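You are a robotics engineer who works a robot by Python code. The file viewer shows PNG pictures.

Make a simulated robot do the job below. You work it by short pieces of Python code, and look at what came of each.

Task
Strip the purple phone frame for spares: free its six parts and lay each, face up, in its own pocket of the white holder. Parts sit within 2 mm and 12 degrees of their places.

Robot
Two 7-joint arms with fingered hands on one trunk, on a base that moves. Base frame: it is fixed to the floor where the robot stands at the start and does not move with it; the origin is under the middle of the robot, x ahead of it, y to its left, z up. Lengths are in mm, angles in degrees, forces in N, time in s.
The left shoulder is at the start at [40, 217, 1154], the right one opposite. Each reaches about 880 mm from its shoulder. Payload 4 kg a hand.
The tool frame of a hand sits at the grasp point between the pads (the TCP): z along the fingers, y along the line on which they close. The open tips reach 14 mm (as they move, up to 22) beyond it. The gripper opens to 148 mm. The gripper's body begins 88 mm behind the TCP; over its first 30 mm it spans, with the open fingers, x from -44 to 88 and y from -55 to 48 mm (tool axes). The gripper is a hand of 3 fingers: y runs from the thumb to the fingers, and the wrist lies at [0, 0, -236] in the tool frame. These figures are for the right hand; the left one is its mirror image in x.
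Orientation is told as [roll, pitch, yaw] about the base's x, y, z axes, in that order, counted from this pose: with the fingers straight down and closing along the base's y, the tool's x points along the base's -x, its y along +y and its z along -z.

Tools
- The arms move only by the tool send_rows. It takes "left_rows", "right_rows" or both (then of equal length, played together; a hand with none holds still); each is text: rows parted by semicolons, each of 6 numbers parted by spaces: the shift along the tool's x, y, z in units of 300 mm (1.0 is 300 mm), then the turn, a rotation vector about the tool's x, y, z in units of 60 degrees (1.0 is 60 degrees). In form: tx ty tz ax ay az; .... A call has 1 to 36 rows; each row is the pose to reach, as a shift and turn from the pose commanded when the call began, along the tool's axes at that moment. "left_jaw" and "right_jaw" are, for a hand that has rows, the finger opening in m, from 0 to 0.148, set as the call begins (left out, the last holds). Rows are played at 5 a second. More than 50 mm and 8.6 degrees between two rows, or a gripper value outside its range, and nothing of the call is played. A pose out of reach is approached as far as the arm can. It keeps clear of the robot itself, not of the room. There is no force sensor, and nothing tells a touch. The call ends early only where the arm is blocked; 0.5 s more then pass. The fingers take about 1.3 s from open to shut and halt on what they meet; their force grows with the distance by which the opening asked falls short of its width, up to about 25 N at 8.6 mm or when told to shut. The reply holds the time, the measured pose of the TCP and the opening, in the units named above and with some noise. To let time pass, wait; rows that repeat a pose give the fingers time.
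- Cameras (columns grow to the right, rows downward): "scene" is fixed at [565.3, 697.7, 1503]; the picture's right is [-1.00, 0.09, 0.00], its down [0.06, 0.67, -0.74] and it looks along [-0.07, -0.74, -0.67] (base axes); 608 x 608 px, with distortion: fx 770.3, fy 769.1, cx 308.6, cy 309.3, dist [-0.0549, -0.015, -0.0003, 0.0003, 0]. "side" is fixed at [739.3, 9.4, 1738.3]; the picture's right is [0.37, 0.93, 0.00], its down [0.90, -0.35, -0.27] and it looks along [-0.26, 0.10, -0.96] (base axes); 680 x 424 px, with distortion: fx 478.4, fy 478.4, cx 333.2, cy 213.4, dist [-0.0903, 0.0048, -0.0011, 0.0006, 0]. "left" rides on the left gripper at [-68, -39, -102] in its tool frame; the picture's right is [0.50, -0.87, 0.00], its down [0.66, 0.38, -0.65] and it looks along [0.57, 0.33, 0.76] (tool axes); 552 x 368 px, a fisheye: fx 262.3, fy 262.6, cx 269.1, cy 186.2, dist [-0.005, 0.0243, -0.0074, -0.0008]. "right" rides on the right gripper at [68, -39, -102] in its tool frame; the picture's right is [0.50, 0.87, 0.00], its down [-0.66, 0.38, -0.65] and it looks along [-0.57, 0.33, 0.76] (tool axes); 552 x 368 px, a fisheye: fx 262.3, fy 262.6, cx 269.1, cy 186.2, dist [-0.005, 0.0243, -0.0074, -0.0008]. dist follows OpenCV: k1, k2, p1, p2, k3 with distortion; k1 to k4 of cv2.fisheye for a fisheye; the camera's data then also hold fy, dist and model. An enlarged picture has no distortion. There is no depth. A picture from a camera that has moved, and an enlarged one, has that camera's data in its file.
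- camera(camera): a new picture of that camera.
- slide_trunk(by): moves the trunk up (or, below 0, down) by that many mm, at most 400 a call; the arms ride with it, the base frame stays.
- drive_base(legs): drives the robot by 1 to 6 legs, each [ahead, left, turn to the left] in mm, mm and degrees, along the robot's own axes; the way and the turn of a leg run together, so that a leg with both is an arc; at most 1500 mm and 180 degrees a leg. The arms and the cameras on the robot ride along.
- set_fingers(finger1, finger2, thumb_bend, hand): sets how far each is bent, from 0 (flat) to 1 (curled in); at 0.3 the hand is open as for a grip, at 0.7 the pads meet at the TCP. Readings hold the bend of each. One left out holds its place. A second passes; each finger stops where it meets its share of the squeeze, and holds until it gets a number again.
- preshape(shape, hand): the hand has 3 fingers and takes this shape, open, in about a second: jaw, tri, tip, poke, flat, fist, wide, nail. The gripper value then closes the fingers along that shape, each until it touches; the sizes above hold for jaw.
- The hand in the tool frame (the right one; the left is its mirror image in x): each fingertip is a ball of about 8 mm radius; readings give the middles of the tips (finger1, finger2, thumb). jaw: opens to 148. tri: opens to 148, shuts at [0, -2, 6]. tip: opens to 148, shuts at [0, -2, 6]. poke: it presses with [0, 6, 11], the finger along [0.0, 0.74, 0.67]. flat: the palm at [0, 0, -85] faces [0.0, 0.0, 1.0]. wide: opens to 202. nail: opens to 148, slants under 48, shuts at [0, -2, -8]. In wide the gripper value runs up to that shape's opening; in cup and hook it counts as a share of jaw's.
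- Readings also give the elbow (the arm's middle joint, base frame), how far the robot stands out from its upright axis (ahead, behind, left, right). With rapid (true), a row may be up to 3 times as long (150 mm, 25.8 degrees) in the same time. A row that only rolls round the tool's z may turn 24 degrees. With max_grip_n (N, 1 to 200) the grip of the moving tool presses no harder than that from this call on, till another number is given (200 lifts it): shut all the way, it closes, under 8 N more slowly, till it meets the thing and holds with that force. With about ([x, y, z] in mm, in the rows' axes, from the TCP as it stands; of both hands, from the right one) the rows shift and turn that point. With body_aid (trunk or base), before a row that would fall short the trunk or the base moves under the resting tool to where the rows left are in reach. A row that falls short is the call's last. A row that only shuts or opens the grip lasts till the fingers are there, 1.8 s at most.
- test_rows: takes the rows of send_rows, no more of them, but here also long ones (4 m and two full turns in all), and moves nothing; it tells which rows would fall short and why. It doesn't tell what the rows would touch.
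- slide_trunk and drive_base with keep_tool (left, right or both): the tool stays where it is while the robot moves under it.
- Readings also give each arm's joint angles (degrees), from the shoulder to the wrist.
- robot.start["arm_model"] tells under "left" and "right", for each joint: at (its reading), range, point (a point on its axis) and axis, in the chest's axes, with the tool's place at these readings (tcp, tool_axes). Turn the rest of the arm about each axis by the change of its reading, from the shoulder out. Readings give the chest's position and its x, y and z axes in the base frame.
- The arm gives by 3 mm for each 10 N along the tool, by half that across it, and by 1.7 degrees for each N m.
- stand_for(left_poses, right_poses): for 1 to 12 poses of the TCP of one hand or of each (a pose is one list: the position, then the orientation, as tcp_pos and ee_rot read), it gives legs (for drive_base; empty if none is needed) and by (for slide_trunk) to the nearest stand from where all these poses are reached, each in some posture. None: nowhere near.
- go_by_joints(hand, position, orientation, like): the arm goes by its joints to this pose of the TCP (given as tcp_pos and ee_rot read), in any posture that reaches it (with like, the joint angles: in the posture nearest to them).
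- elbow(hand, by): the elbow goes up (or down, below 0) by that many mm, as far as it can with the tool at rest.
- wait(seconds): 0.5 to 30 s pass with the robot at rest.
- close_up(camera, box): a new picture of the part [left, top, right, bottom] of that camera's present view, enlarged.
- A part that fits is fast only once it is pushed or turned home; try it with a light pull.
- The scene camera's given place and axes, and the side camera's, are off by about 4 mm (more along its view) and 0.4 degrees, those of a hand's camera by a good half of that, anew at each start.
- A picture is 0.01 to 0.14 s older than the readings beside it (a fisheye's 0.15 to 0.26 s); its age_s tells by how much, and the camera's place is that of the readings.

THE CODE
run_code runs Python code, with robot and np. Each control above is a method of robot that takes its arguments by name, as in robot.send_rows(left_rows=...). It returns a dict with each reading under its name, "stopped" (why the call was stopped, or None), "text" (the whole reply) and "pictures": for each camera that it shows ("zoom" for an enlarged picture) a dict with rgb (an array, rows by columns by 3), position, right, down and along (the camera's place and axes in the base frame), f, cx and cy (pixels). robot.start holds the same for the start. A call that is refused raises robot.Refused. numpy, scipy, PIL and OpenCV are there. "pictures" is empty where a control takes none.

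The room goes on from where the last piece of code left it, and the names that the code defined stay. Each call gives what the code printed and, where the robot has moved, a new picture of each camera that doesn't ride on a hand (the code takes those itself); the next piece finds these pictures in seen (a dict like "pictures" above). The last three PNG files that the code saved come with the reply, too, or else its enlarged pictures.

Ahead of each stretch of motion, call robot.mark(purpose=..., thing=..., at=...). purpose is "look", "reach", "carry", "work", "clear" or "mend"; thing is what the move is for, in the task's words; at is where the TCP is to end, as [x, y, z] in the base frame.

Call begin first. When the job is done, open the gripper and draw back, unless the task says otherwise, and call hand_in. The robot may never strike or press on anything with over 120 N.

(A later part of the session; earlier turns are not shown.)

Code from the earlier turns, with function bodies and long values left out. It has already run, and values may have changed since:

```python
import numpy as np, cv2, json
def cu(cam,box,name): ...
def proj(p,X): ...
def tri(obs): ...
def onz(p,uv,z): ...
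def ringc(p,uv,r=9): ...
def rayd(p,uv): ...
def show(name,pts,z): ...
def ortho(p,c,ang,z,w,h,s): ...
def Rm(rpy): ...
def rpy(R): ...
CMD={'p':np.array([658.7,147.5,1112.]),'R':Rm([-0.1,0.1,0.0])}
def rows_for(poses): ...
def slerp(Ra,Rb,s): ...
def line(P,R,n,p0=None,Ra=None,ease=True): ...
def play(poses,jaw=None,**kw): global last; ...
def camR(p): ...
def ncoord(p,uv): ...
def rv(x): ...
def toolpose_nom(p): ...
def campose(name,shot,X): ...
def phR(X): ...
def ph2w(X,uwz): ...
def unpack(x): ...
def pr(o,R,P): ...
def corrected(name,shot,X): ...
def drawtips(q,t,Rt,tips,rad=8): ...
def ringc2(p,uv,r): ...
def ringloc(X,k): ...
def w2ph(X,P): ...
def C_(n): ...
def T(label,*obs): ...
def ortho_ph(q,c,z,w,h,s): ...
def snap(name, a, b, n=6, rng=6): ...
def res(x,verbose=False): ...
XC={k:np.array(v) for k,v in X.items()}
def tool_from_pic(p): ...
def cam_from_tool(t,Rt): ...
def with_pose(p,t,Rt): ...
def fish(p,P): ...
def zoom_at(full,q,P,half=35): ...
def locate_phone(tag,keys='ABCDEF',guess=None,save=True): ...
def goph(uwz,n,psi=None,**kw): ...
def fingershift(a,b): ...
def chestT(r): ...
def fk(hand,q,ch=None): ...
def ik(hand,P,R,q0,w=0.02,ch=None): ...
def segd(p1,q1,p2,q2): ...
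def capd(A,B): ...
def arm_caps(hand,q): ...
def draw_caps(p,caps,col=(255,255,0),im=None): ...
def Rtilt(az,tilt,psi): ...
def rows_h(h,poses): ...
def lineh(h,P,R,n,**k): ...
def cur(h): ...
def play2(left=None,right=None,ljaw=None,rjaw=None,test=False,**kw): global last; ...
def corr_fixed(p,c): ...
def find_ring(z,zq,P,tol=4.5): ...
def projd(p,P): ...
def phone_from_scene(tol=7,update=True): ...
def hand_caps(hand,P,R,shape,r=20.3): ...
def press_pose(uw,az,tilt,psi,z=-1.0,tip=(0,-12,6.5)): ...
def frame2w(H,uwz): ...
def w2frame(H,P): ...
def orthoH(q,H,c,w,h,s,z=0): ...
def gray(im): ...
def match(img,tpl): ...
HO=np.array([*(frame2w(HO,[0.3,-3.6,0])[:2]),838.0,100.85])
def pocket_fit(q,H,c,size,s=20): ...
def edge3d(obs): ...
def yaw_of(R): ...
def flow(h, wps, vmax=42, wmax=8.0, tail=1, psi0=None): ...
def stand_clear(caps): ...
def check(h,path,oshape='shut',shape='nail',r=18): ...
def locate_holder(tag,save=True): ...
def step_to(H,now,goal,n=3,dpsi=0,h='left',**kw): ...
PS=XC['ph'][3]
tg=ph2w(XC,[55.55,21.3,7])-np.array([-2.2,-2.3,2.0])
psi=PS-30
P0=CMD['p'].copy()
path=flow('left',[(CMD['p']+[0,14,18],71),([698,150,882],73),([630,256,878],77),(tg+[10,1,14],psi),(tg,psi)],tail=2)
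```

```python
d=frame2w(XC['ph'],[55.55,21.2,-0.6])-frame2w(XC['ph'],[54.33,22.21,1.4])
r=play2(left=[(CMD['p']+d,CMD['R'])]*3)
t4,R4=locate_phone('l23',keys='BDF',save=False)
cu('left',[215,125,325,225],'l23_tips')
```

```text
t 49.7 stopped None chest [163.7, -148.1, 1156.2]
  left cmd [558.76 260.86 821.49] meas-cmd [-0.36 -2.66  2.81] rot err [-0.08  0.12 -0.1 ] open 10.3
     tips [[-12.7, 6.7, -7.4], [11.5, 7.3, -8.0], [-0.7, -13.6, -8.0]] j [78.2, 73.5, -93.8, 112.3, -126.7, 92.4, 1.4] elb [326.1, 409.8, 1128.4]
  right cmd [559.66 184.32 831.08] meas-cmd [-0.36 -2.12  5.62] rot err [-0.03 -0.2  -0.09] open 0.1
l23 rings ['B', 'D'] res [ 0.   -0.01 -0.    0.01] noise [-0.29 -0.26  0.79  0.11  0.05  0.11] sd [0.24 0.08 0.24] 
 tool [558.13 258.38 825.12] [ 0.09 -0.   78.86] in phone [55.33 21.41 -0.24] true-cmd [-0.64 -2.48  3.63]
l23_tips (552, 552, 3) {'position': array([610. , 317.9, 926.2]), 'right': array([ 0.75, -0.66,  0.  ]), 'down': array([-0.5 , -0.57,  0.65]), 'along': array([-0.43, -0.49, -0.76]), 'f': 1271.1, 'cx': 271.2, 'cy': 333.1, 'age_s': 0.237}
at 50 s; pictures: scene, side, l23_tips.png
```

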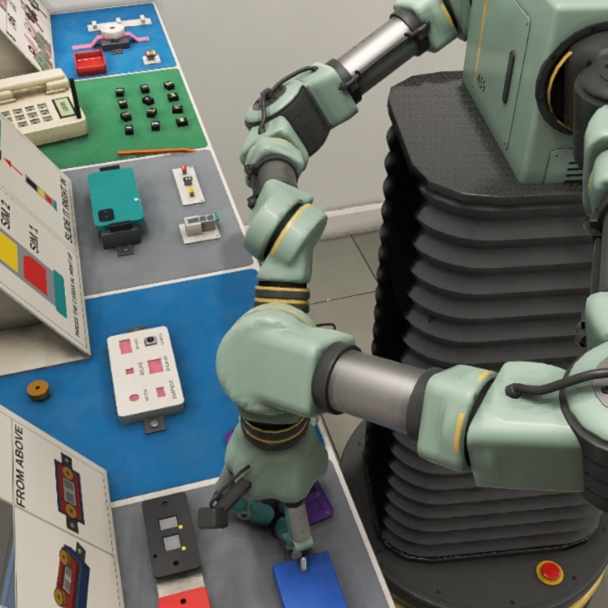

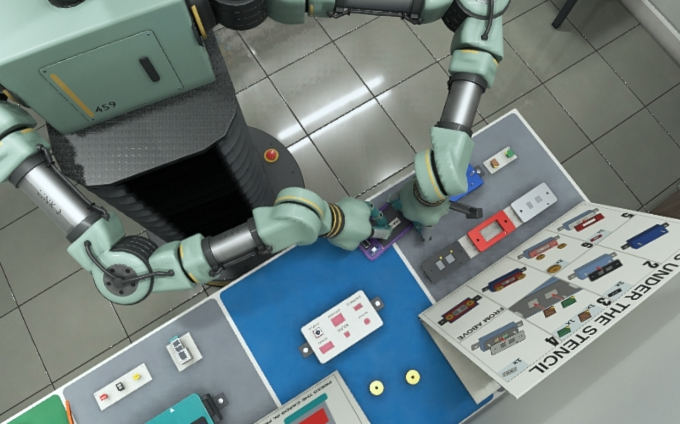

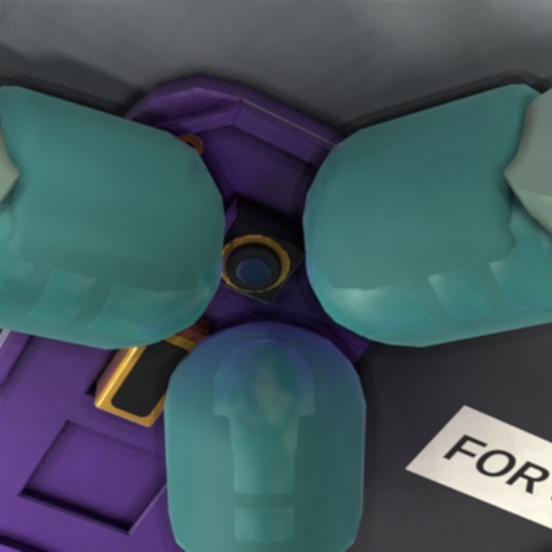

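```python
r=play2(left=[(CMD['p']+[0,0,-0.8],CMD['R'])]*3,ljaw=0,max_grip_n=8)
t4,R4=locate_phone('l24',keys='BDF',save=False)
cu('left',[215,125,325,225],'l24_tips')
cu('scene',[230,465,330,555],'s24')
```

```text
t 51.1 stopped None chest [163.5, -148.2, 1156.1]
  left cmd [558.76 260.86 820.69] meas-cmd [-0.26 -2.76  3.21] rot err [0.02 0.1  0.  ] open 3.6
     tips [[-9.1, 3.7, -7.2], [9.6, 4.2, -7.7], [-0.2, -9.7, -8.2]] j [78.1, 73.4, -93.8, 112.3, -126.7, 92.3, 1.5] elb [326.1, 409.8, 1128.4]
  right cmd [559.66 184.32 831.08] meas-cmd [-0.46 -2.12  5.62] rot err [-0.03 -0.2  -0.09] open 0.1
l24 rings ['B', 'D'] res [ 0.   -0.01 -0.    0.01] noise [-0.72 -0.09  0.59  0.12  0.05  0.1 ] sd [0.24 0.08 0.24] 
 tool [557.75 258.47 824.49] [ 0.09 -0.03 78.9 ] in phone [55.53 21.08 -0.86] true-cmd [-1.01 -2.39  3.81]
l24_tips (552, 552, 3) {'position': array([610. , 317.8, 925.8]), 'right': array([ 0.75, -0.66,  0.  ]), 'down': array([-0.5 , -0.57,  0.65]), 'along': array([-0.43, -0.49, -0.76]), 'f': 1271.1, 'cx': 271.2, 'cy': 333.1, 'age_s': 0.239}
s24 (608, 608, 3) {'position': array([ 565.3,  697.7, 1503. ]), 'right': array([-1.  ,  0.09,  0.  ]), 'down': array([ 0.06,  0.67, -0.74]), 'along': array([-0.07, -0.74, -0.67]), 'f': 4654.1, 'cx': 477.9, 'cy': -916.9, 'age_s': 0.09}
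at 51 s; pictures: scene, side, l24_tips.png, s24.png
```

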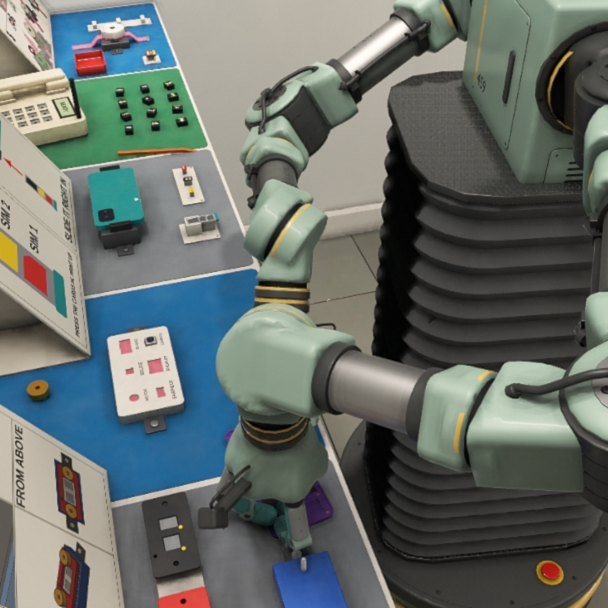

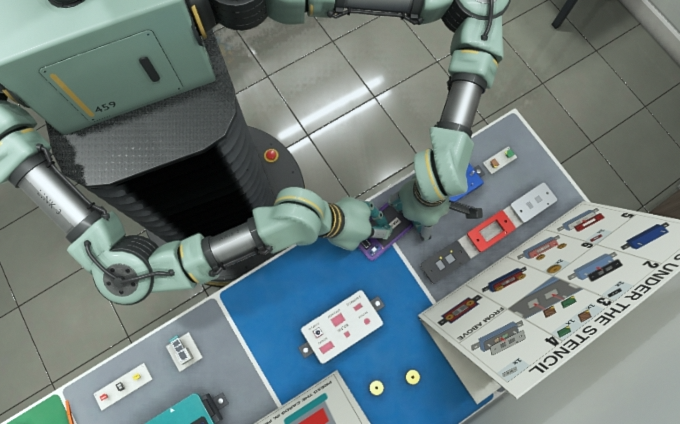

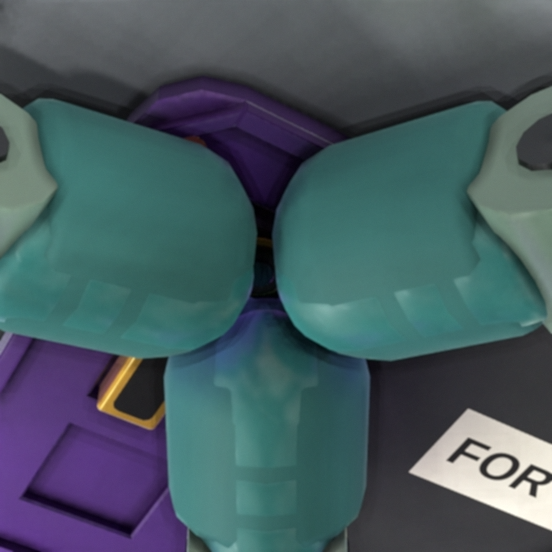

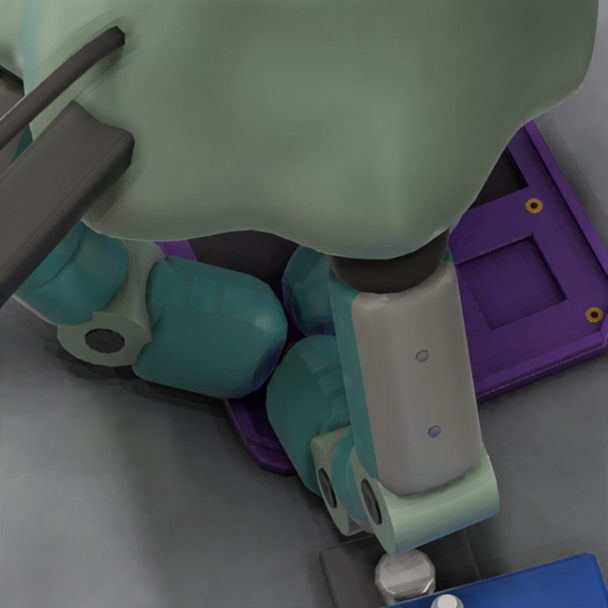

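```python
Pl,Rl=cur('left')
robot.mark(purpose='work',thing='selfie camera (pull it free)',at=[float(x) for x in Pl+[0,0,14]])
r=play2(left=[(Pl+[0,0,d],Rl) for d in (1.5,3,4.5,6,8,11,14,14)])
t4,R4=locate_phone('l25',keys='BCDF',save=False)
cu('left',[235,135,305,205],'l25_tips')
cu('scene',[230,465,330,555],'s25')
p=robot.camera(camera='right')['pictures']['right'];cu('right',[290,100,390,190],'r25')
```

```text
t 53.1 stopped None chest [163.8, -147.9, 1156.1]
  left cmd [558.76 260.86 834.69] meas-cmd [-1.16 -0.86  2.01] rot err [-0.08  0.12 -0.1 ] open 3.3
     tips [[-9.1, 3.7, -7.2], [9.6, 4.2, -7.7], [-0.2, -9.7, -8.2]] j [79.7, 74.0, -93.2, 112.9, -126.4, 94.6, 0.2] elb [325.7, 410.1, 1133.9]
  right cmd [559.66 184.32 831.08] meas-cmd [-0.46 -2.02  5.62] rot err [-0.03 -0.2  -0.09] open 0.1
l25 rings ['B', 'C', 'D', 'F'] res [-0.07  0.02  0.24  0.01 -0.11  0.   -0.07 -0.04] noise [-0.33 -0.07 -0.53 -0.11  0.18  0.12] sd [0.08 0.06 0.16] 
 tool [558.06 259.48 836.16] [ 0.22  0.18 78.91] in phone [56.38 21.71 10.8 ] true-cmd [-0.7  -1.39  1.47]
l25_tips (552, 552, 3) {'position': array([610. , 318.7, 938.6]), 'right': array([ 0.75, -0.66, -0.  ]), 'down': array([-0.5 , -0.57,  0.65]), 'along': array([-0.43, -0.49, -0.76]), 'f': 2029.7, 'cx': 268.9, 'cy': 404.4, 'age_s': 0.226}
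s25 (608, 608, 3) {'position': array([ 565.3,  697.7, 1503. ]), 'right': array([-1.  ,  0.09,  0.  ]), 'down': array([ 0.06,  0.67, -0.74]), 'along': array([-0.07, -0.74, -0.67]), 'f': 4654.1, 'cx': 477.9, 'cy': -916.9, 'age_s': 0.109}
r25 (552, 552, 3) {'position': array([488.9,  80.6, 874.1]), 'right': array([-0.67,  0.62,  0.41]), 'down': array([ 0.48, -0.06,  0.88]), 'along': array([ 0.57,  0.78, -0.26]), 'f': 1262.6, 'cx': -101.1, 'cy': 498.2, 'age_s': 0.201}
at 53 s; pictures: scene, side, l25_tips.png, s25.png, r25.png
```

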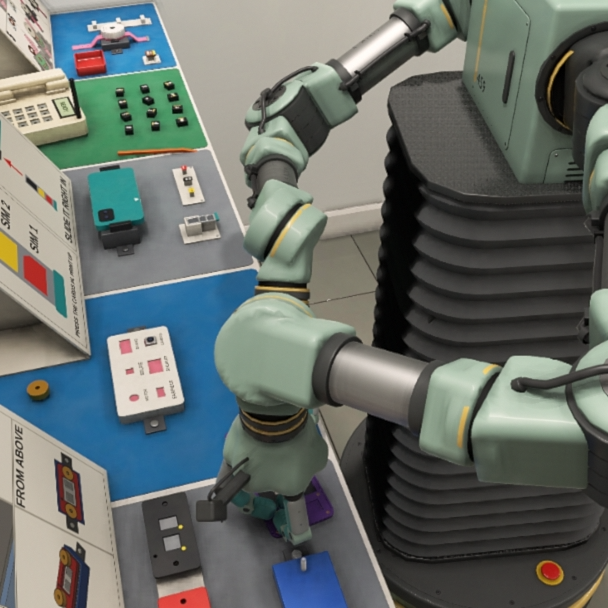

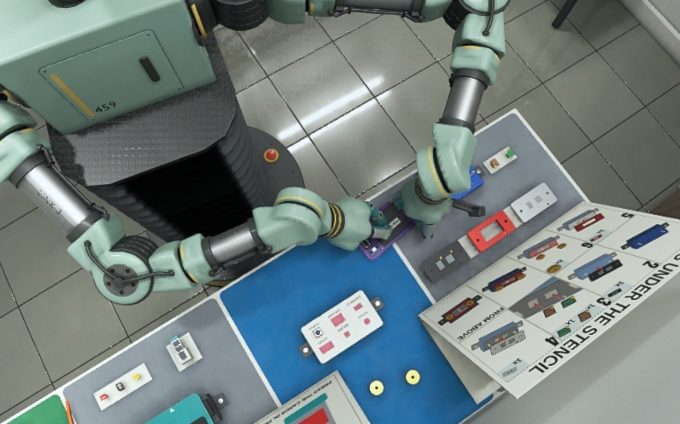

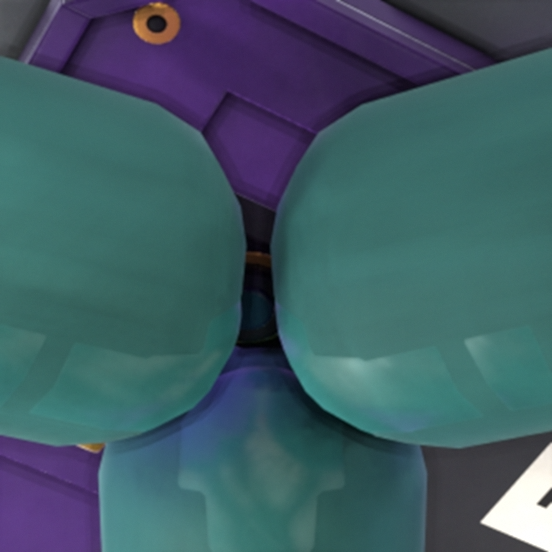

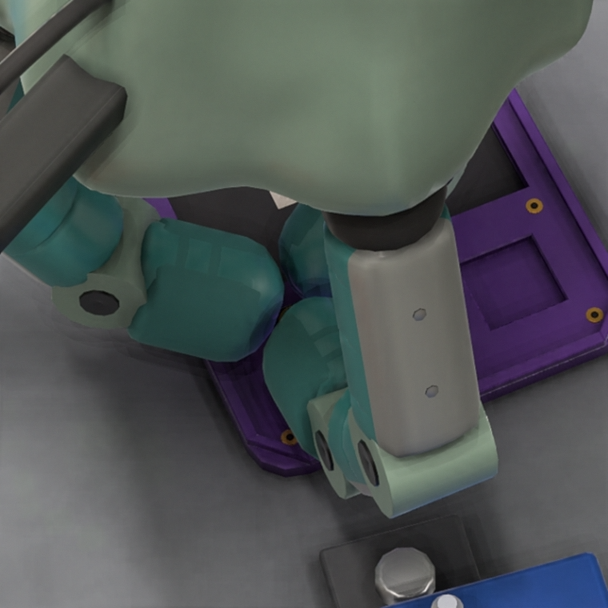

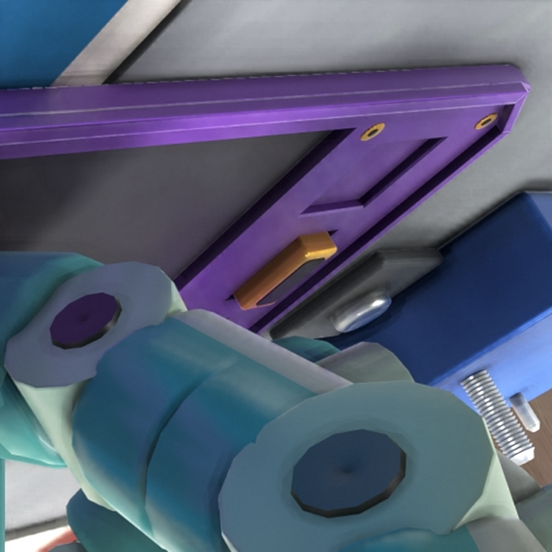

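```python
OFFH=np.array([-1.7,-3.0,2.8])
goal=np.array([-0.97,15.58]);psi=HO[3]-30.22+0.1
tg=frame2w(HO,[*goal,5])-OFFH
path=flow('left',[(CMD['p']+[12,0,24],78),([635,252,878],76),([700,160,880],73),(tg+[0,0,14],psi)],tail=0)
path=path[:-1]+[(tg+[0,0,d],Rm([0,0,psi])) for d in (13,6,1.5,0,0)]
check('left',path)
robot.mark(purpose='carry',thing='selfie camera',at=[float(x) for x in frame2w(HO,[*goal,0])])
r=play2(left=path)
th,Rh=locate_holder('l26')
cu('left',[235,135,305,205],'l26_tips')
```

```text
15 rows; other hand [26, 31, 24, 24, 30, 46, 57, 72, 89, 79, 73, 70, 68, 67, 67] 
 stands [111, 104, 80, 54, 39, 32, 25, 22, 40, 30, 22, 19, 18, 17, 17] ik 0 q [  82.   32.  -92.   81. -127.  100.   -1.]
t 56.1 stopped None chest [164.1, -148.1, 1155.5]
  left cmd [724.55  46.51 840.2 ] meas-cmd [ 0.45 -1.61  2.7 ] rot err [ 0.03  0.09 -0.03] open 3.4
     tips [[-9.1, 3.7, -7.2], [8.9, 5.2, -6.6], [-0.2, -9.7, -8.2]] j [82.4, 32.5, -91.1, 82.5, -127.2, 101.2, -0.2] elb [519.1, 238.1, 1114.2]
  right cmd [559.66 184.32 831.08] meas-cmd [-0.36 -2.02  5.62] rot err [-0.03 -0.2  -0.09] open 0.1
l26 ['camL', 'spkR', 'brdL', 'brdR'] rms 0.016 noise [ 0.08 -0.57  1.52  0.03  0.07  0.13] sd [0.1  0.1  0.14] 
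 tool [723.47  44.11 844.58] [ 0.2   0.06 70.72] in holder [-0.49 16.3   6.58] dpsi -30.23 true-cmd [-1.08 -2.4   4.38]
l26_tips (552, 552, 3) {'position': array([783. ,  95.9, 944.9]), 'right': array([ 0.65, -0.76, -0.  ]), 'down': array([-0.57, -0.49,  0.66]), 'along': array([-0.5 , -0.43, -0.76]), 'f': 2029.7, 'cx': 268.9, 'cy': 404.4, 'age_s': 0.247}
at 56 s; pictures: scene, side, l26.png, l26_tips.png
```

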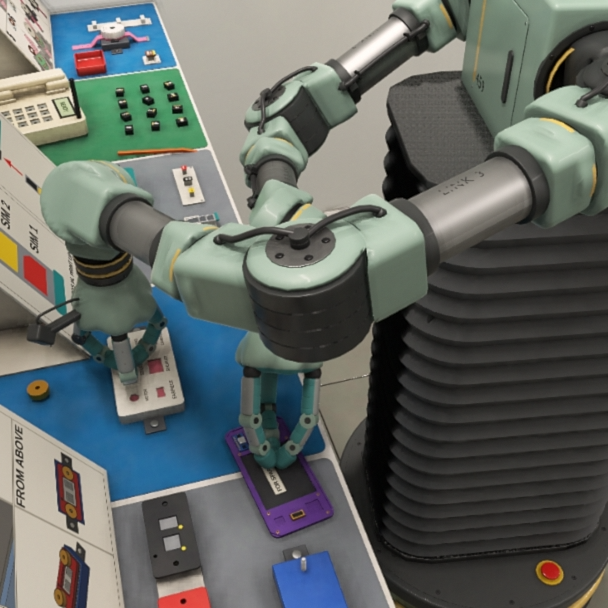

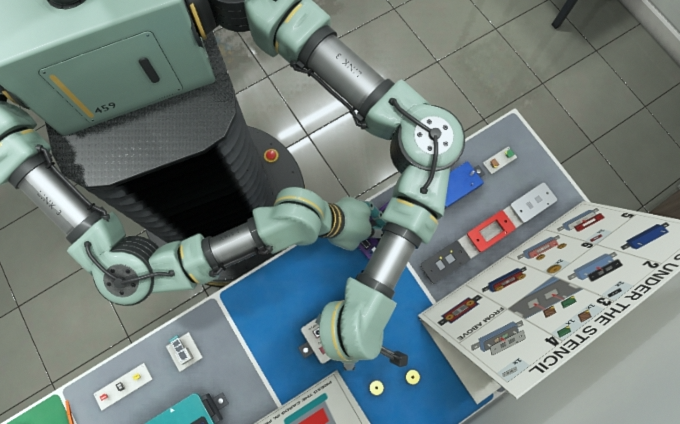

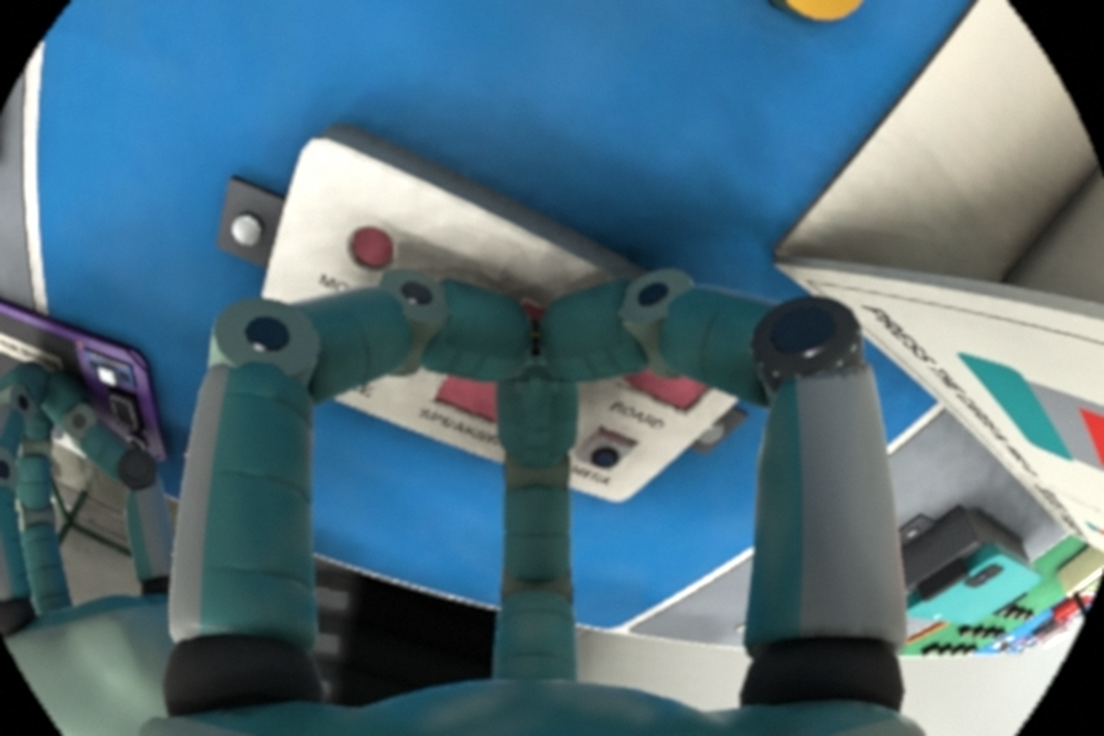

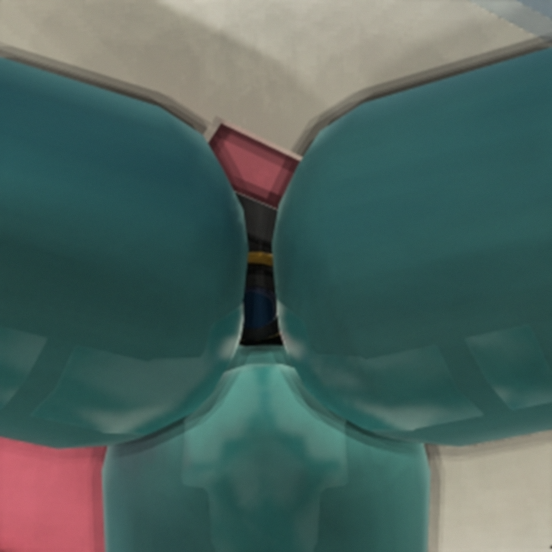

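```python
r=step_to(HO,[-0.49,16.3,6.3],[*goal,2.2],4)
th,Rh=locate_holder('l27',save=False)
cu('left',[235,135,305,205],'l27_tips')
```

```text
t 57.0 stopped None chest [164.0, -148.1, 1155.5]
  left cmd [723.93  45.9  836.1 ] meas-cmd [-0.63 -1.2   1.6 ] rot err [ 0.03  0.09 -0.03] open 3.4
     tips [[-9.1, 3.7, -7.2], [8.9, 5.2, -6.6], [-0.2, -9.7, -8.2]] j [81.9, 32.4, -91.1, 82.3, -127.4, 100.7, 0.1] elb [521.6, 236.6, 1112.8]
  right cmd [559.66 184.32 831.08] meas-cmd [-0.46 -2.02  5.62] rot err [-0.03 -0.2  -0.09] open 0.1
l27 ['camL', 'spkL', 'spkR', 'brdL', 'brdR'] rms 0.008 noise [-1.51  0.4   0.91 -0.03 -0.05 -0.03] sd [0.09 0.09 0.12] 
 tool [723.42  43.57 839.45] [ 0.13 -0.06 70.65] in holder [-1.02 16.16  1.45] dpsi -30.3 true-cmd [-0.51 -2.33  3.35]
l27_tips (552, 552, 3) {'position': array([784.5,  94.2, 940.5]), 'right': array([ 0.65, -0.76, -0.  ]), 'down': array([-0.57, -0.5 ,  0.65]), 'along': array([-0.5 , -0.43, -0.76]), 'f': 2029.7, 'cx': 268.9, 'cy': 404.4, 'age_s': 0.216}
at 57 s; pictures: scene, side, l27_tips.png
```

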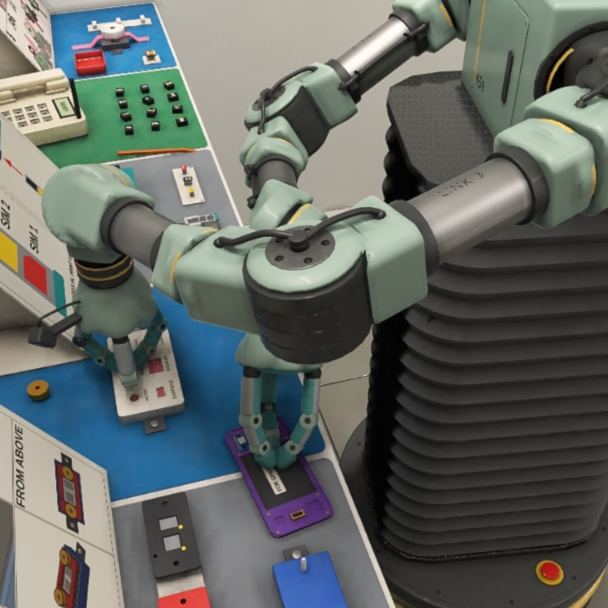

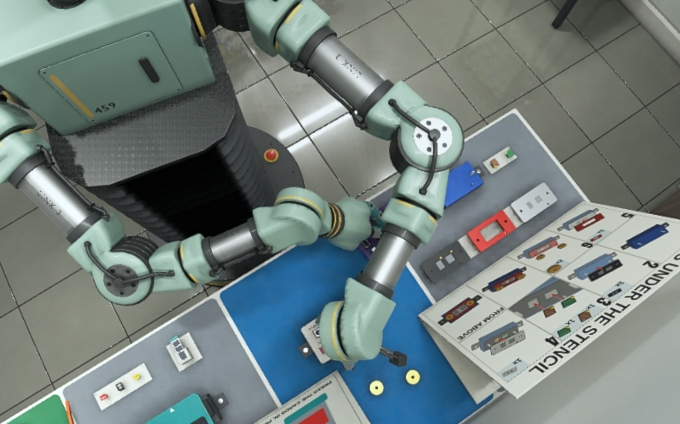

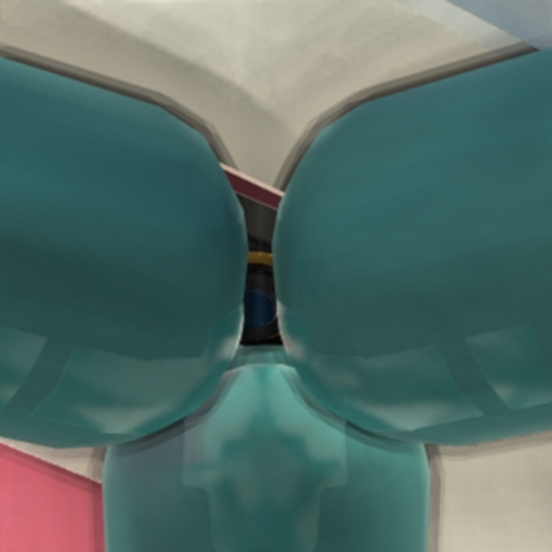

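```python
r=step_to(HO,[-1.02,16.16,1.3],[*goal,-1.0],3)
th,Rh=locate_holder('l28',save=False)
cu('left',[235,135,305,205],'l28_tips')
```

```text
t 58.3 stopped None chest [164.1, -148.1, 1155.5]
  left cmd [723.35  45.84 833.8 ] meas-cmd [ 0.55 -1.24  2.9 ] rot err [ 0.    0.   -0.03] open 3.1
     tips [[-9.1, 3.7, -7.2], [7.8, 4.0, -7.3], [-0.2, -9.7, -8.2]] j [81.7, 32.6, -91.1, 82.9, -127.5, 100.5, 0.4] elb [515.8, 238.3, 1109.0]
  right cmd [559.66 184.32 831.08] meas-cmd [-0.36 -2.02  5.62] rot err [-0.03 -0.2  -0.09] open 0.1
l28 ['camL', 'spkL', 'spkR', 'brdL', 'brdR'] rms 0.006 noise [-0.26 -0.09  0.67  0.   -0.01  0.  ] sd [0.09 0.08 0.12] 
 tool [721.8   43.79 836.33] [ 0.1  -0.02 70.72] in holder [-0.5  14.6  -1.67] dpsi -30.23 true-cmd [-1.55 -2.05  2.53]
l28_tips (552, 552, 3) {'position': array([781.5,  95.1, 937.6]), 'right': array([ 0.65, -0.76, -0.  ]), 'down': array([-0.57, -0.5 ,  0.65]), 'along': array([-0.5 , -0.43, -0.76]), 'f': 2029.7, 'cx': 268.9, 'cy': 404.4, 'age_s': 0.234}
at 58 s; pictures: scene, side, l28_tips.png
```

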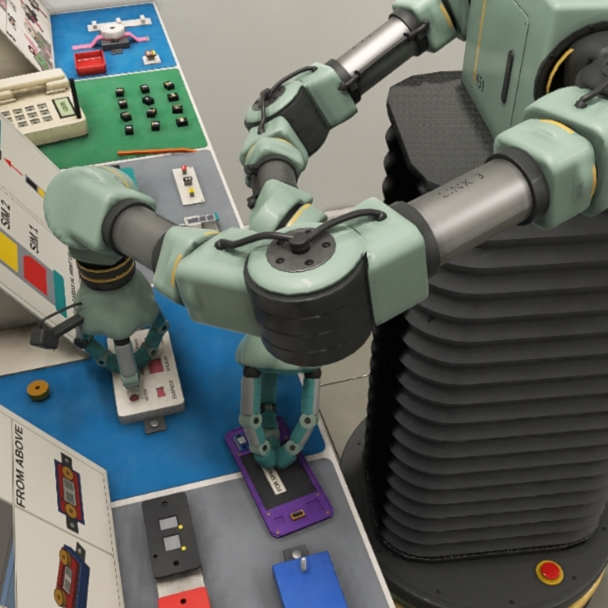

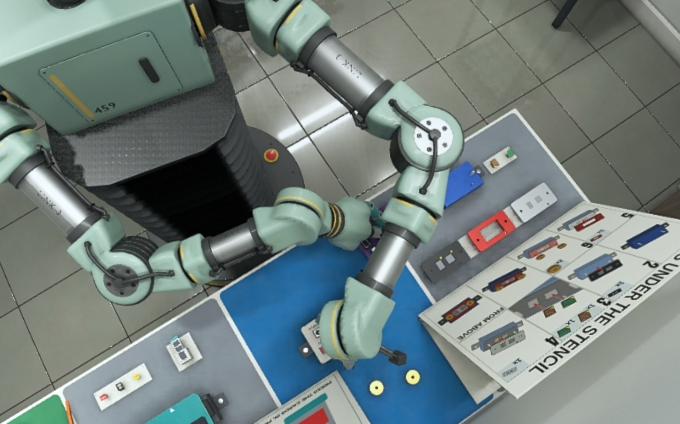

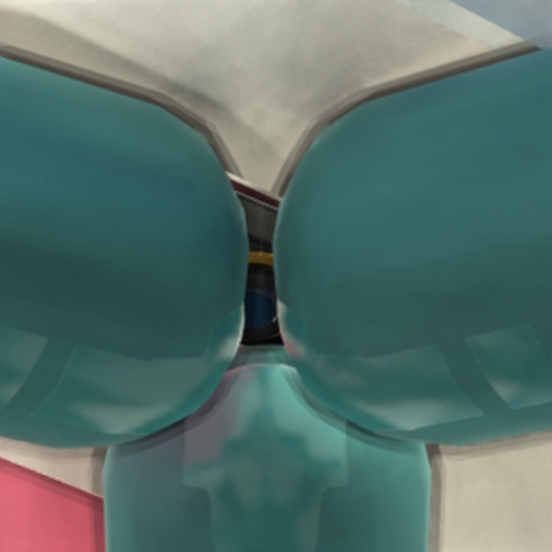

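```python
P0=CMD['p'].copy()
robot.mark(purpose='clear',thing='selfie camera',at=[float(x) for x in P0+[0,0,9]])
r=play2(left=[cur('left'),(P0+[0,0,1.5],CMD['R']),(P0+[0,0,9],CMD['R'])],ljaw=13)
cu('left',[235,135,305,205],'l29_tips')
```

```text
t 60.1 stopped None chest [164.0, -148.1, 1155.5]
  left cmd [723.35  45.84 842.8 ] meas-cmd [-1.35 -2.94  0.6 ] rot err [ 0.03  0.09 -0.03] open 13.7
     tips [[-13.2, 7.3, -8.4], [12.9, 7.2, -7.9], [-0.8, -14.6, -7.8]] j [82.5, 32.7, -91.2, 83.3, -127.2, 101.4, 0.4] elb [521.8, 238.7, 1114.1]
  right cmd [559.66 184.32 831.08] meas-cmd [-0.36 -2.02  5.62] rot err [-0.03 -0.2  -0.09] open 0.1
l29_tips (552, 552, 3) {'position': array([781.5,  94.9, 945.6]), 'right': array([ 0.65, -0.76, -0.  ]), 'down': array([-0.57, -0.5 ,  0.65]), 'along': array([-0.5 , -0.43, -0.76]), 'f': 2029.7, 'cx': 268.9, 'cy': 404.4, 'age_s': 0.237}
at 60 s; pictures: scene, side, l29_tips.png
```

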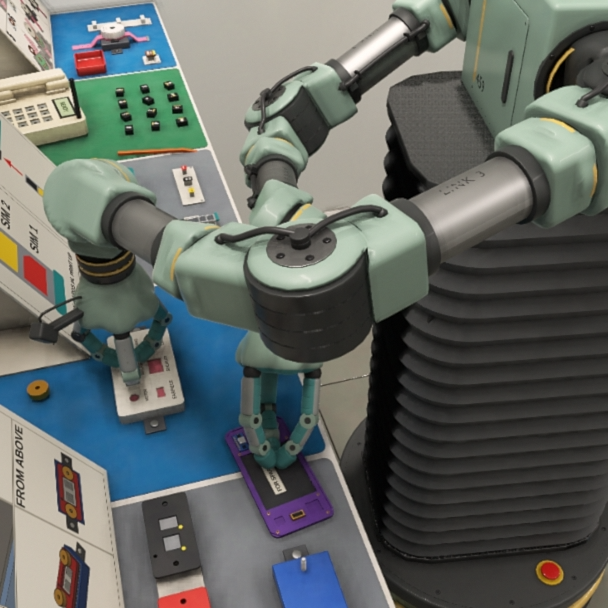

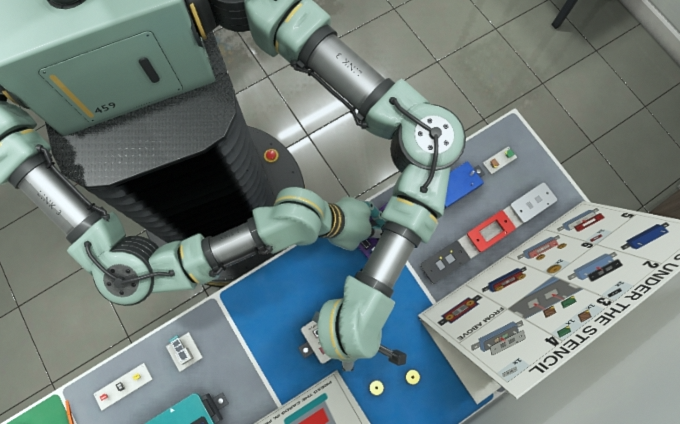

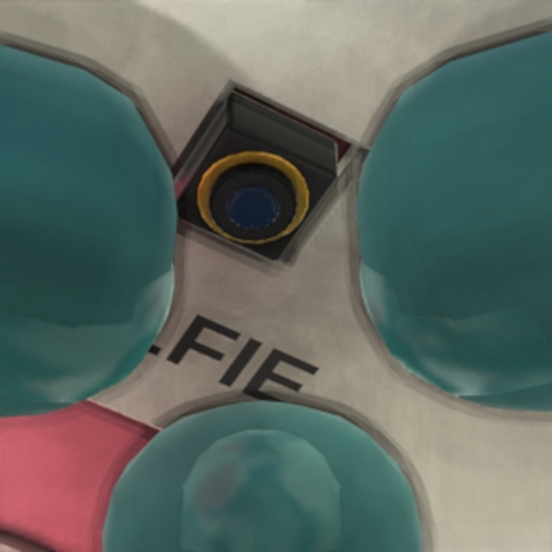

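```python
def arrive(path,tg,psi,ds=(13,6,1.5,0,0)):
    return path[:-1]+[(tg+[0,0,d],Rm([0,0,psi])) for d in ds]
OFFP=np.array([-1.3,-2.3,3.2])
tg=ph2w(XC,[56,2,5])-OFFP;psi=PS-30+0.2
path=arrive(flow('left',[(CMD['p']+[-3,14,20],71),([694,160,882],73),([625,257,878],77),(tg+[0,0,14],psi)],tail=0),tg,psi)
check('left',path,r=15)
robot.mark(purpose='reach',thing='earpiece',at=[float(x) for x in ph2w(XC,[56,2,0])])
r=play2(left=path)
t4,R4=locate_phone('l30')
cu('left',[215,125,325,225],'l30_tips')
cu('scene',[105,330,175,400],'s30')
```

```text
15 rows; other hand [75, 87, 65, 51, 38, 26, 27, 26, 30, 23, 21, 19, 18, 18, 18] 
 stands [28, 47, 28, 32, 39, 48, 63, 91, 110, 122, 128, 124, 122, 121, 121] ik 0 q [  78.   75.  -93.  115. -127.   93.    3.]
t 63.2 stopped None chest [164.4, -147.3, 1156.1]
  left cmd [540.87 254.96 827.16] meas-cmd [-2.47 -1.56  2.34] rot err [-0.02 -0.1   0.  ] open 13.1
     tips [[-13.2, 7.3, -8.4], [12.9, 7.2, -7.9], [-0.8, -14.6, -7.8]] j [77.2, 75.8, -92.6, 117.3, -128.0, 93.2, 4.1] elb [315.2, 415.1, 1130.2]
  right cmd [559.66 184.32 831.08] meas-cmd [-0.36 -2.02  5.62] rot err [-0.03 -0.2  -0.09] open 0.1
l30 rings ['B', 'D', 'E', 'F'] res [-0.04  0.    0.06  0.04  0.03  0.05 -0.06 -0.09] noise [-1.4   0.21  1.2  -0.06  0.17 -0.15] sd [0.04 0.06 0.1 ] 
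 tool [537.72 252.95 830.31] [ 0.05  0.07 79.02] in phone [56.88  0.34  4.95] true-cmd [-3.15 -2.01  3.15]
l30_tips (552, 552, 3) {'position': array([590. , 312.2, 931.2]), 'right': array([ 0.76, -0.65,  0.  ]), 'down': array([-0.49, -0.57,  0.65]), 'along': array([-0.42, -0.5 , -0.76]), 'f': 1271.1, 'cx': 271.2, 'cy': 333.1, 'age_s': 0.242}
s30 (608, 608, 3) {'position': array([ 565.3,  697.7, 1503. ]), 'right': array([-1.  ,  0.09,  0.  ]), 'down': array([ 0.06,  0.67, -0.74]), 'along': array([-0.07, -0.74, -0.67]), 'f': 6616.6, 'cx': 1757.3, 'cy': -177.4, 'age_s': 0.092}
at 63 s; pictures: scene, side, l30.png, l30_tips.png, s30.png
```

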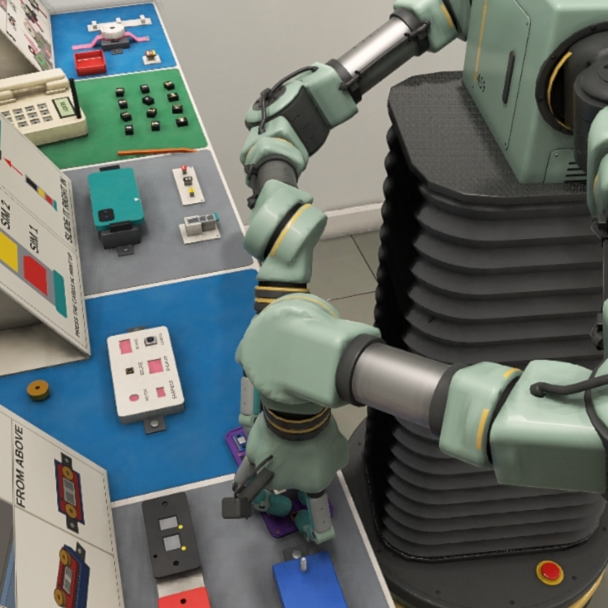

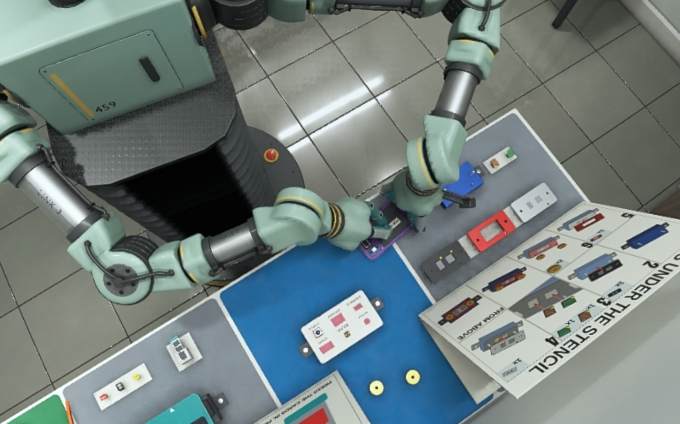

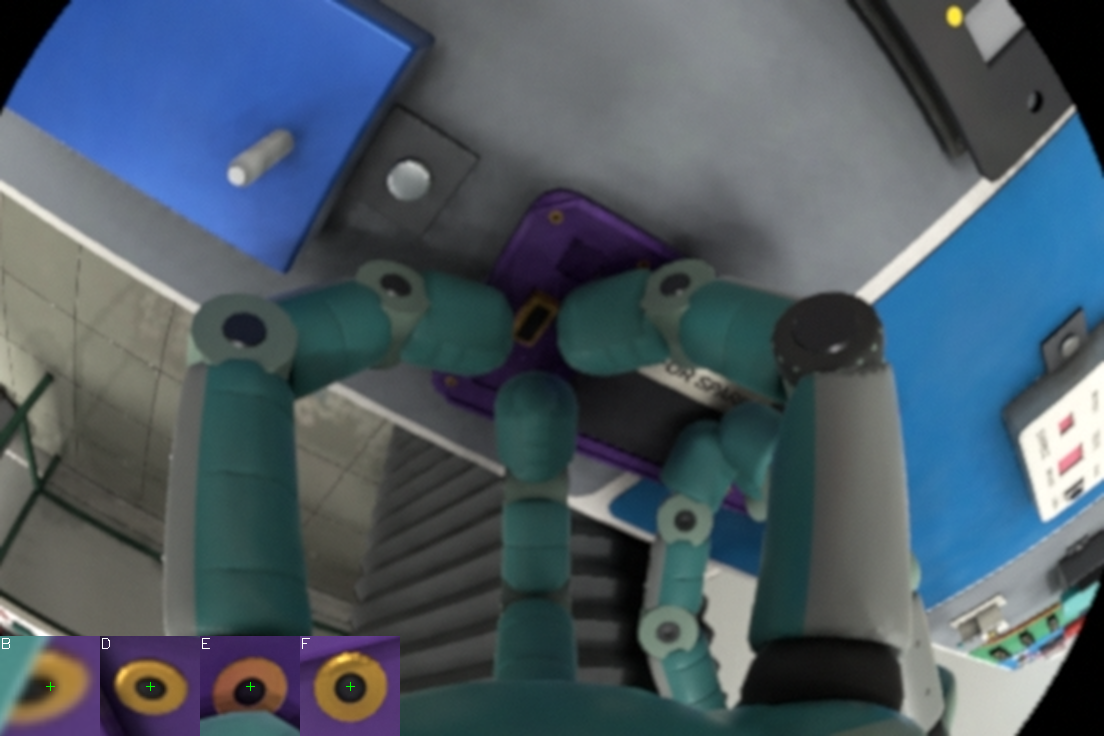

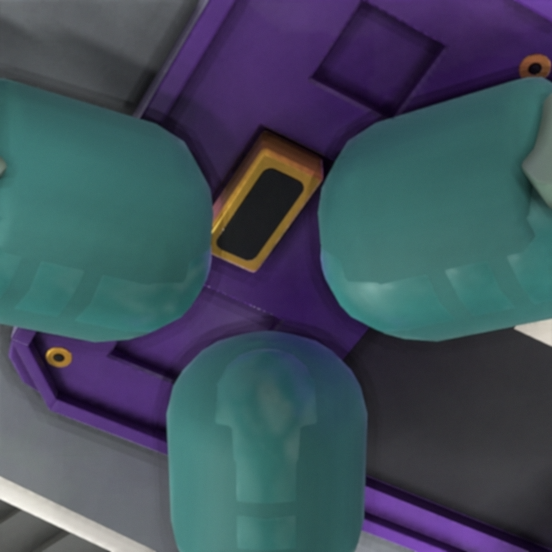

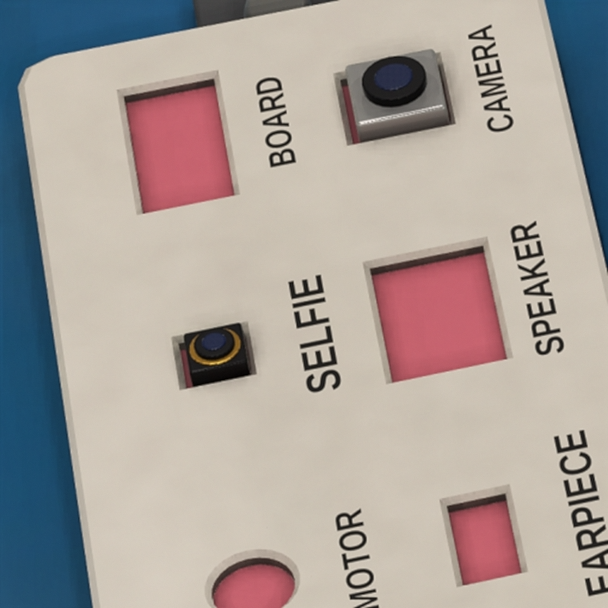

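```python
t4,R4=locate_phone('l30',keys='DF',save=False)
now=w2ph(XC,t4)
r=step_to(XC['ph'],now,[56.1,1.9,-0.8],4)
t4,R4=locate_phone('l31',keys='DF',save=False)
cu('left',[215,125,325,225],'l31_tips')
```

```text
l30 rings ['D', 'F'] res [ 0.  0. -0. -0.] noise [-1.22  0.37  1.51 -0.01  0.03  0.07] sd [0.09 0.09 0.21] 
 tool [537.89 253.11 830.61] [-0.08 -0.01 79.24] in phone [56.97  0.56  5.26] true-cmd [-2.98 -1.85  3.46]
t 64.0 stopped None chest [164.2, -147.4, 1156.2]
  left cmd [542.42 254.58 821.1 ] meas-cmd [-0.92 -0.08  3.6 ] rot err [-0.02 -0.1   0.  ] open 13.3
     tips [[-12.0, 7.1, -9.3], [12.9, 7.2, -7.9], [-0.8, -14.6, -7.8]] j [76.5, 75.4, -92.7, 116.4, -128.0, 92.3, 4.1] elb [317.8, 412.7, 1124.5]
  right cmd [559.66 184.32 831.08] meas-cmd [-0.36 -2.02  5.62] rot err [-0.03 -0.2  -0.09] open 0.1
l31 rings ['D', 'F'] res [ 0.  0. -0. -0.] noise [-1.79  0.17  0.95 -0.    0.02  0.07] sd [0.11 0.1  0.22] 
 tool [539.37 253.17 825.25] [-0.08  0.06 79.13] in phone [56.55  1.98 -0.11] true-cmd [-3.05 -1.4   4.15]
l31_tips (552, 552, 3) {'position': array([592.2, 312.5, 926.3]), 'right': array([ 0.76, -0.65,  0.  ]), 'down': array([-0.5 , -0.57,  0.65]), 'along': array([-0.43, -0.5 , -0.76]), 'f': 1271.1, 'cx': 271.2, 'cy': 333.1, 'age_s': 0.227}
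at 64 s; pictures: scene, side, l31_tips.png
```

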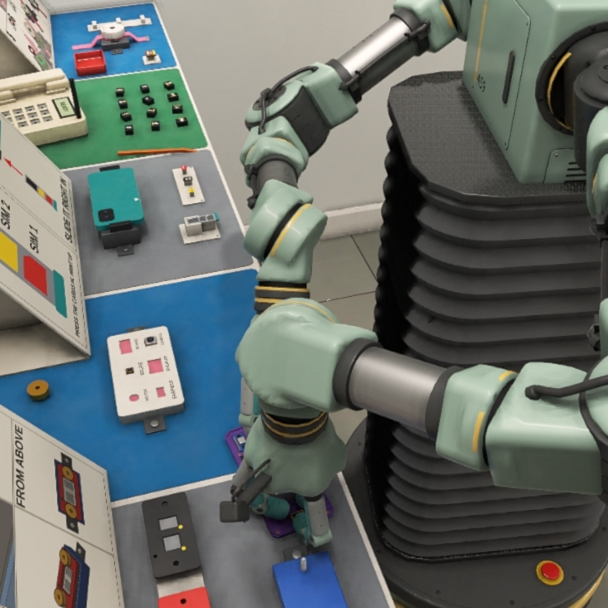

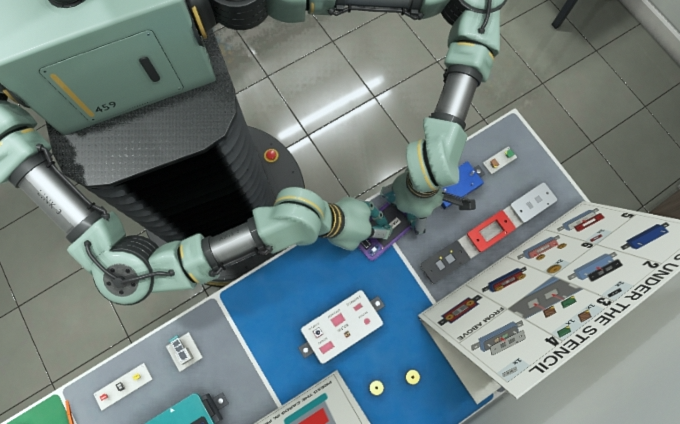

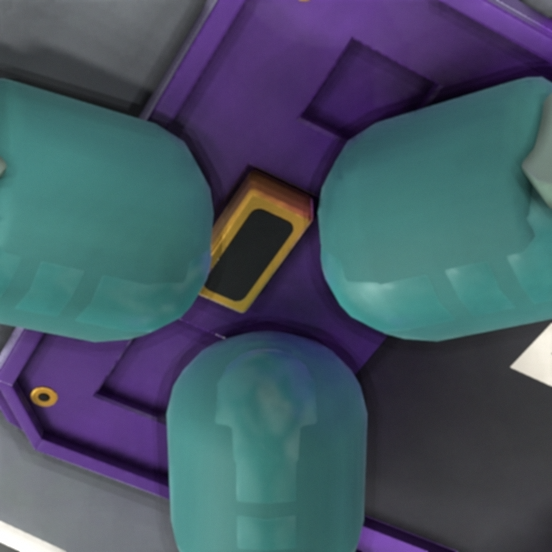

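```python
r=play2(left=[(CMD['p']+[0,0,-0.6],CMD['R'])]*3,ljaw=0,max_grip_n=8)
t4,R4=locate_phone('l32',keys='DF',save=False);GR=(w2ph(XC,t4),rpy(R4)[2]-PS)
cu('left',[235,135,305,205],'l32_tips')
Pl,Rl=cur('left')
robot.mark(purpose='work',thing='earpiece (pull it free)',at=[float(x) for x in Pl+[0,0,14]])
r=play2(left=[(Pl+[0,0,d],Rl) for d in (1.5,3,4.5,6,8,11,14,14)])
cu('left',[235,135,305,205],'l33_tips')
cu('right',[290,100,390,190],'r33')
```

```text
t 65.4 stopped None chest [164.1, -147.3, 1156.1]
  left cmd [542.42 254.58 820.5 ] meas-cmd [-1.02 -0.58  3.9 ] rot err [-0.04 -0.2   0.  ] open 6.5
     tips [[-9.5, 6.2, -8.0], [10.0, 5.9, -7.1], [-0.4, -11.0, -7.9]] j [76.4, 75.3, -92.7, 116.5, -128.1, 92.3, 4.3] elb [317.8, 412.7, 1124.5]
  right cmd [559.66 184.32 831.08] meas-cmd [-0.46 -2.02  5.62] rot err [-0.03 -0.2  -0.09] open 0.1
l32 rings ['D', 'F'] res [ 0. -0. -0.  0.] noise [-1.58  0.87 -0.77  0.   -0.01  0.01] sd [0.11 0.1  0.22] 
 tool [540.06 252.87 823.58] [-0.13 -0.06 79.18] in phone [56.03  2.53 -1.77] true-cmd [-2.36 -1.71  3.08]
l32_tips (552, 552, 3) {'position': array([592.5, 311.4, 926.5]), 'right': array([ 0.76, -0.65,  0.  ]), 'down': array([-0.49, -0.57,  0.65]), 'along': array([-0.42, -0.5 , -0.76]), 'f': 2029.7, 'cx': 268.9, 'cy': 404.4, 'age_s': 0.229}
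t 67.3 stopped None chest [164.4, -147.3, 1156.1]
  left cmd [542.42 254.58 834.5 ] meas-cmd [-1.42 -0.48  0.6 ] rot err [-0.04 -0.2  -0.1 ] open 5.9
     tips [[-9.5, 6.2, -8.0], [10.0, 5.9, -7.1], [-0.4, -11.0, -7.9]] j [77.9, 75.6, -92.0, 117.0, -127.7, 94.5, 3.2] elb [316.9, 409.2, 1128.7]
  right cmd [559.66 184.32 831.08] meas-cmd [-0.46 -1.92  5.52] rot err [-0.03 -0.2  -0.09] open 0.1
l33_tips (552, 552, 3) {'position': array([593.2, 312.7, 937.8]), 'right': array([ 0.76, -0.65,  0.  ]), 'down': array([-0.5 , -0.57,  0.65]), 'along': array([-0.43, -0.49, -0.76]), 'f': 2029.7, 'cx': 268.9, 'cy': 404.4, 'age_s': 0.232}
r33 (552, 552, 3) {'position': array([488.9,  80.7, 874. ]), 'right': array([-0.67,  0.62,  0.41]), 'down': array([ 0.48, -0.06,  0.88]), 'along': array([ 0.57,  0.78, -0.26]), 'f': 1262.6, 'cx': -101.1, 'cy': 498.2, 'age_s': 0.207}
at 67 s; pictures: scene, side, l32_tips.png, l33_tips.png, r33.png
```

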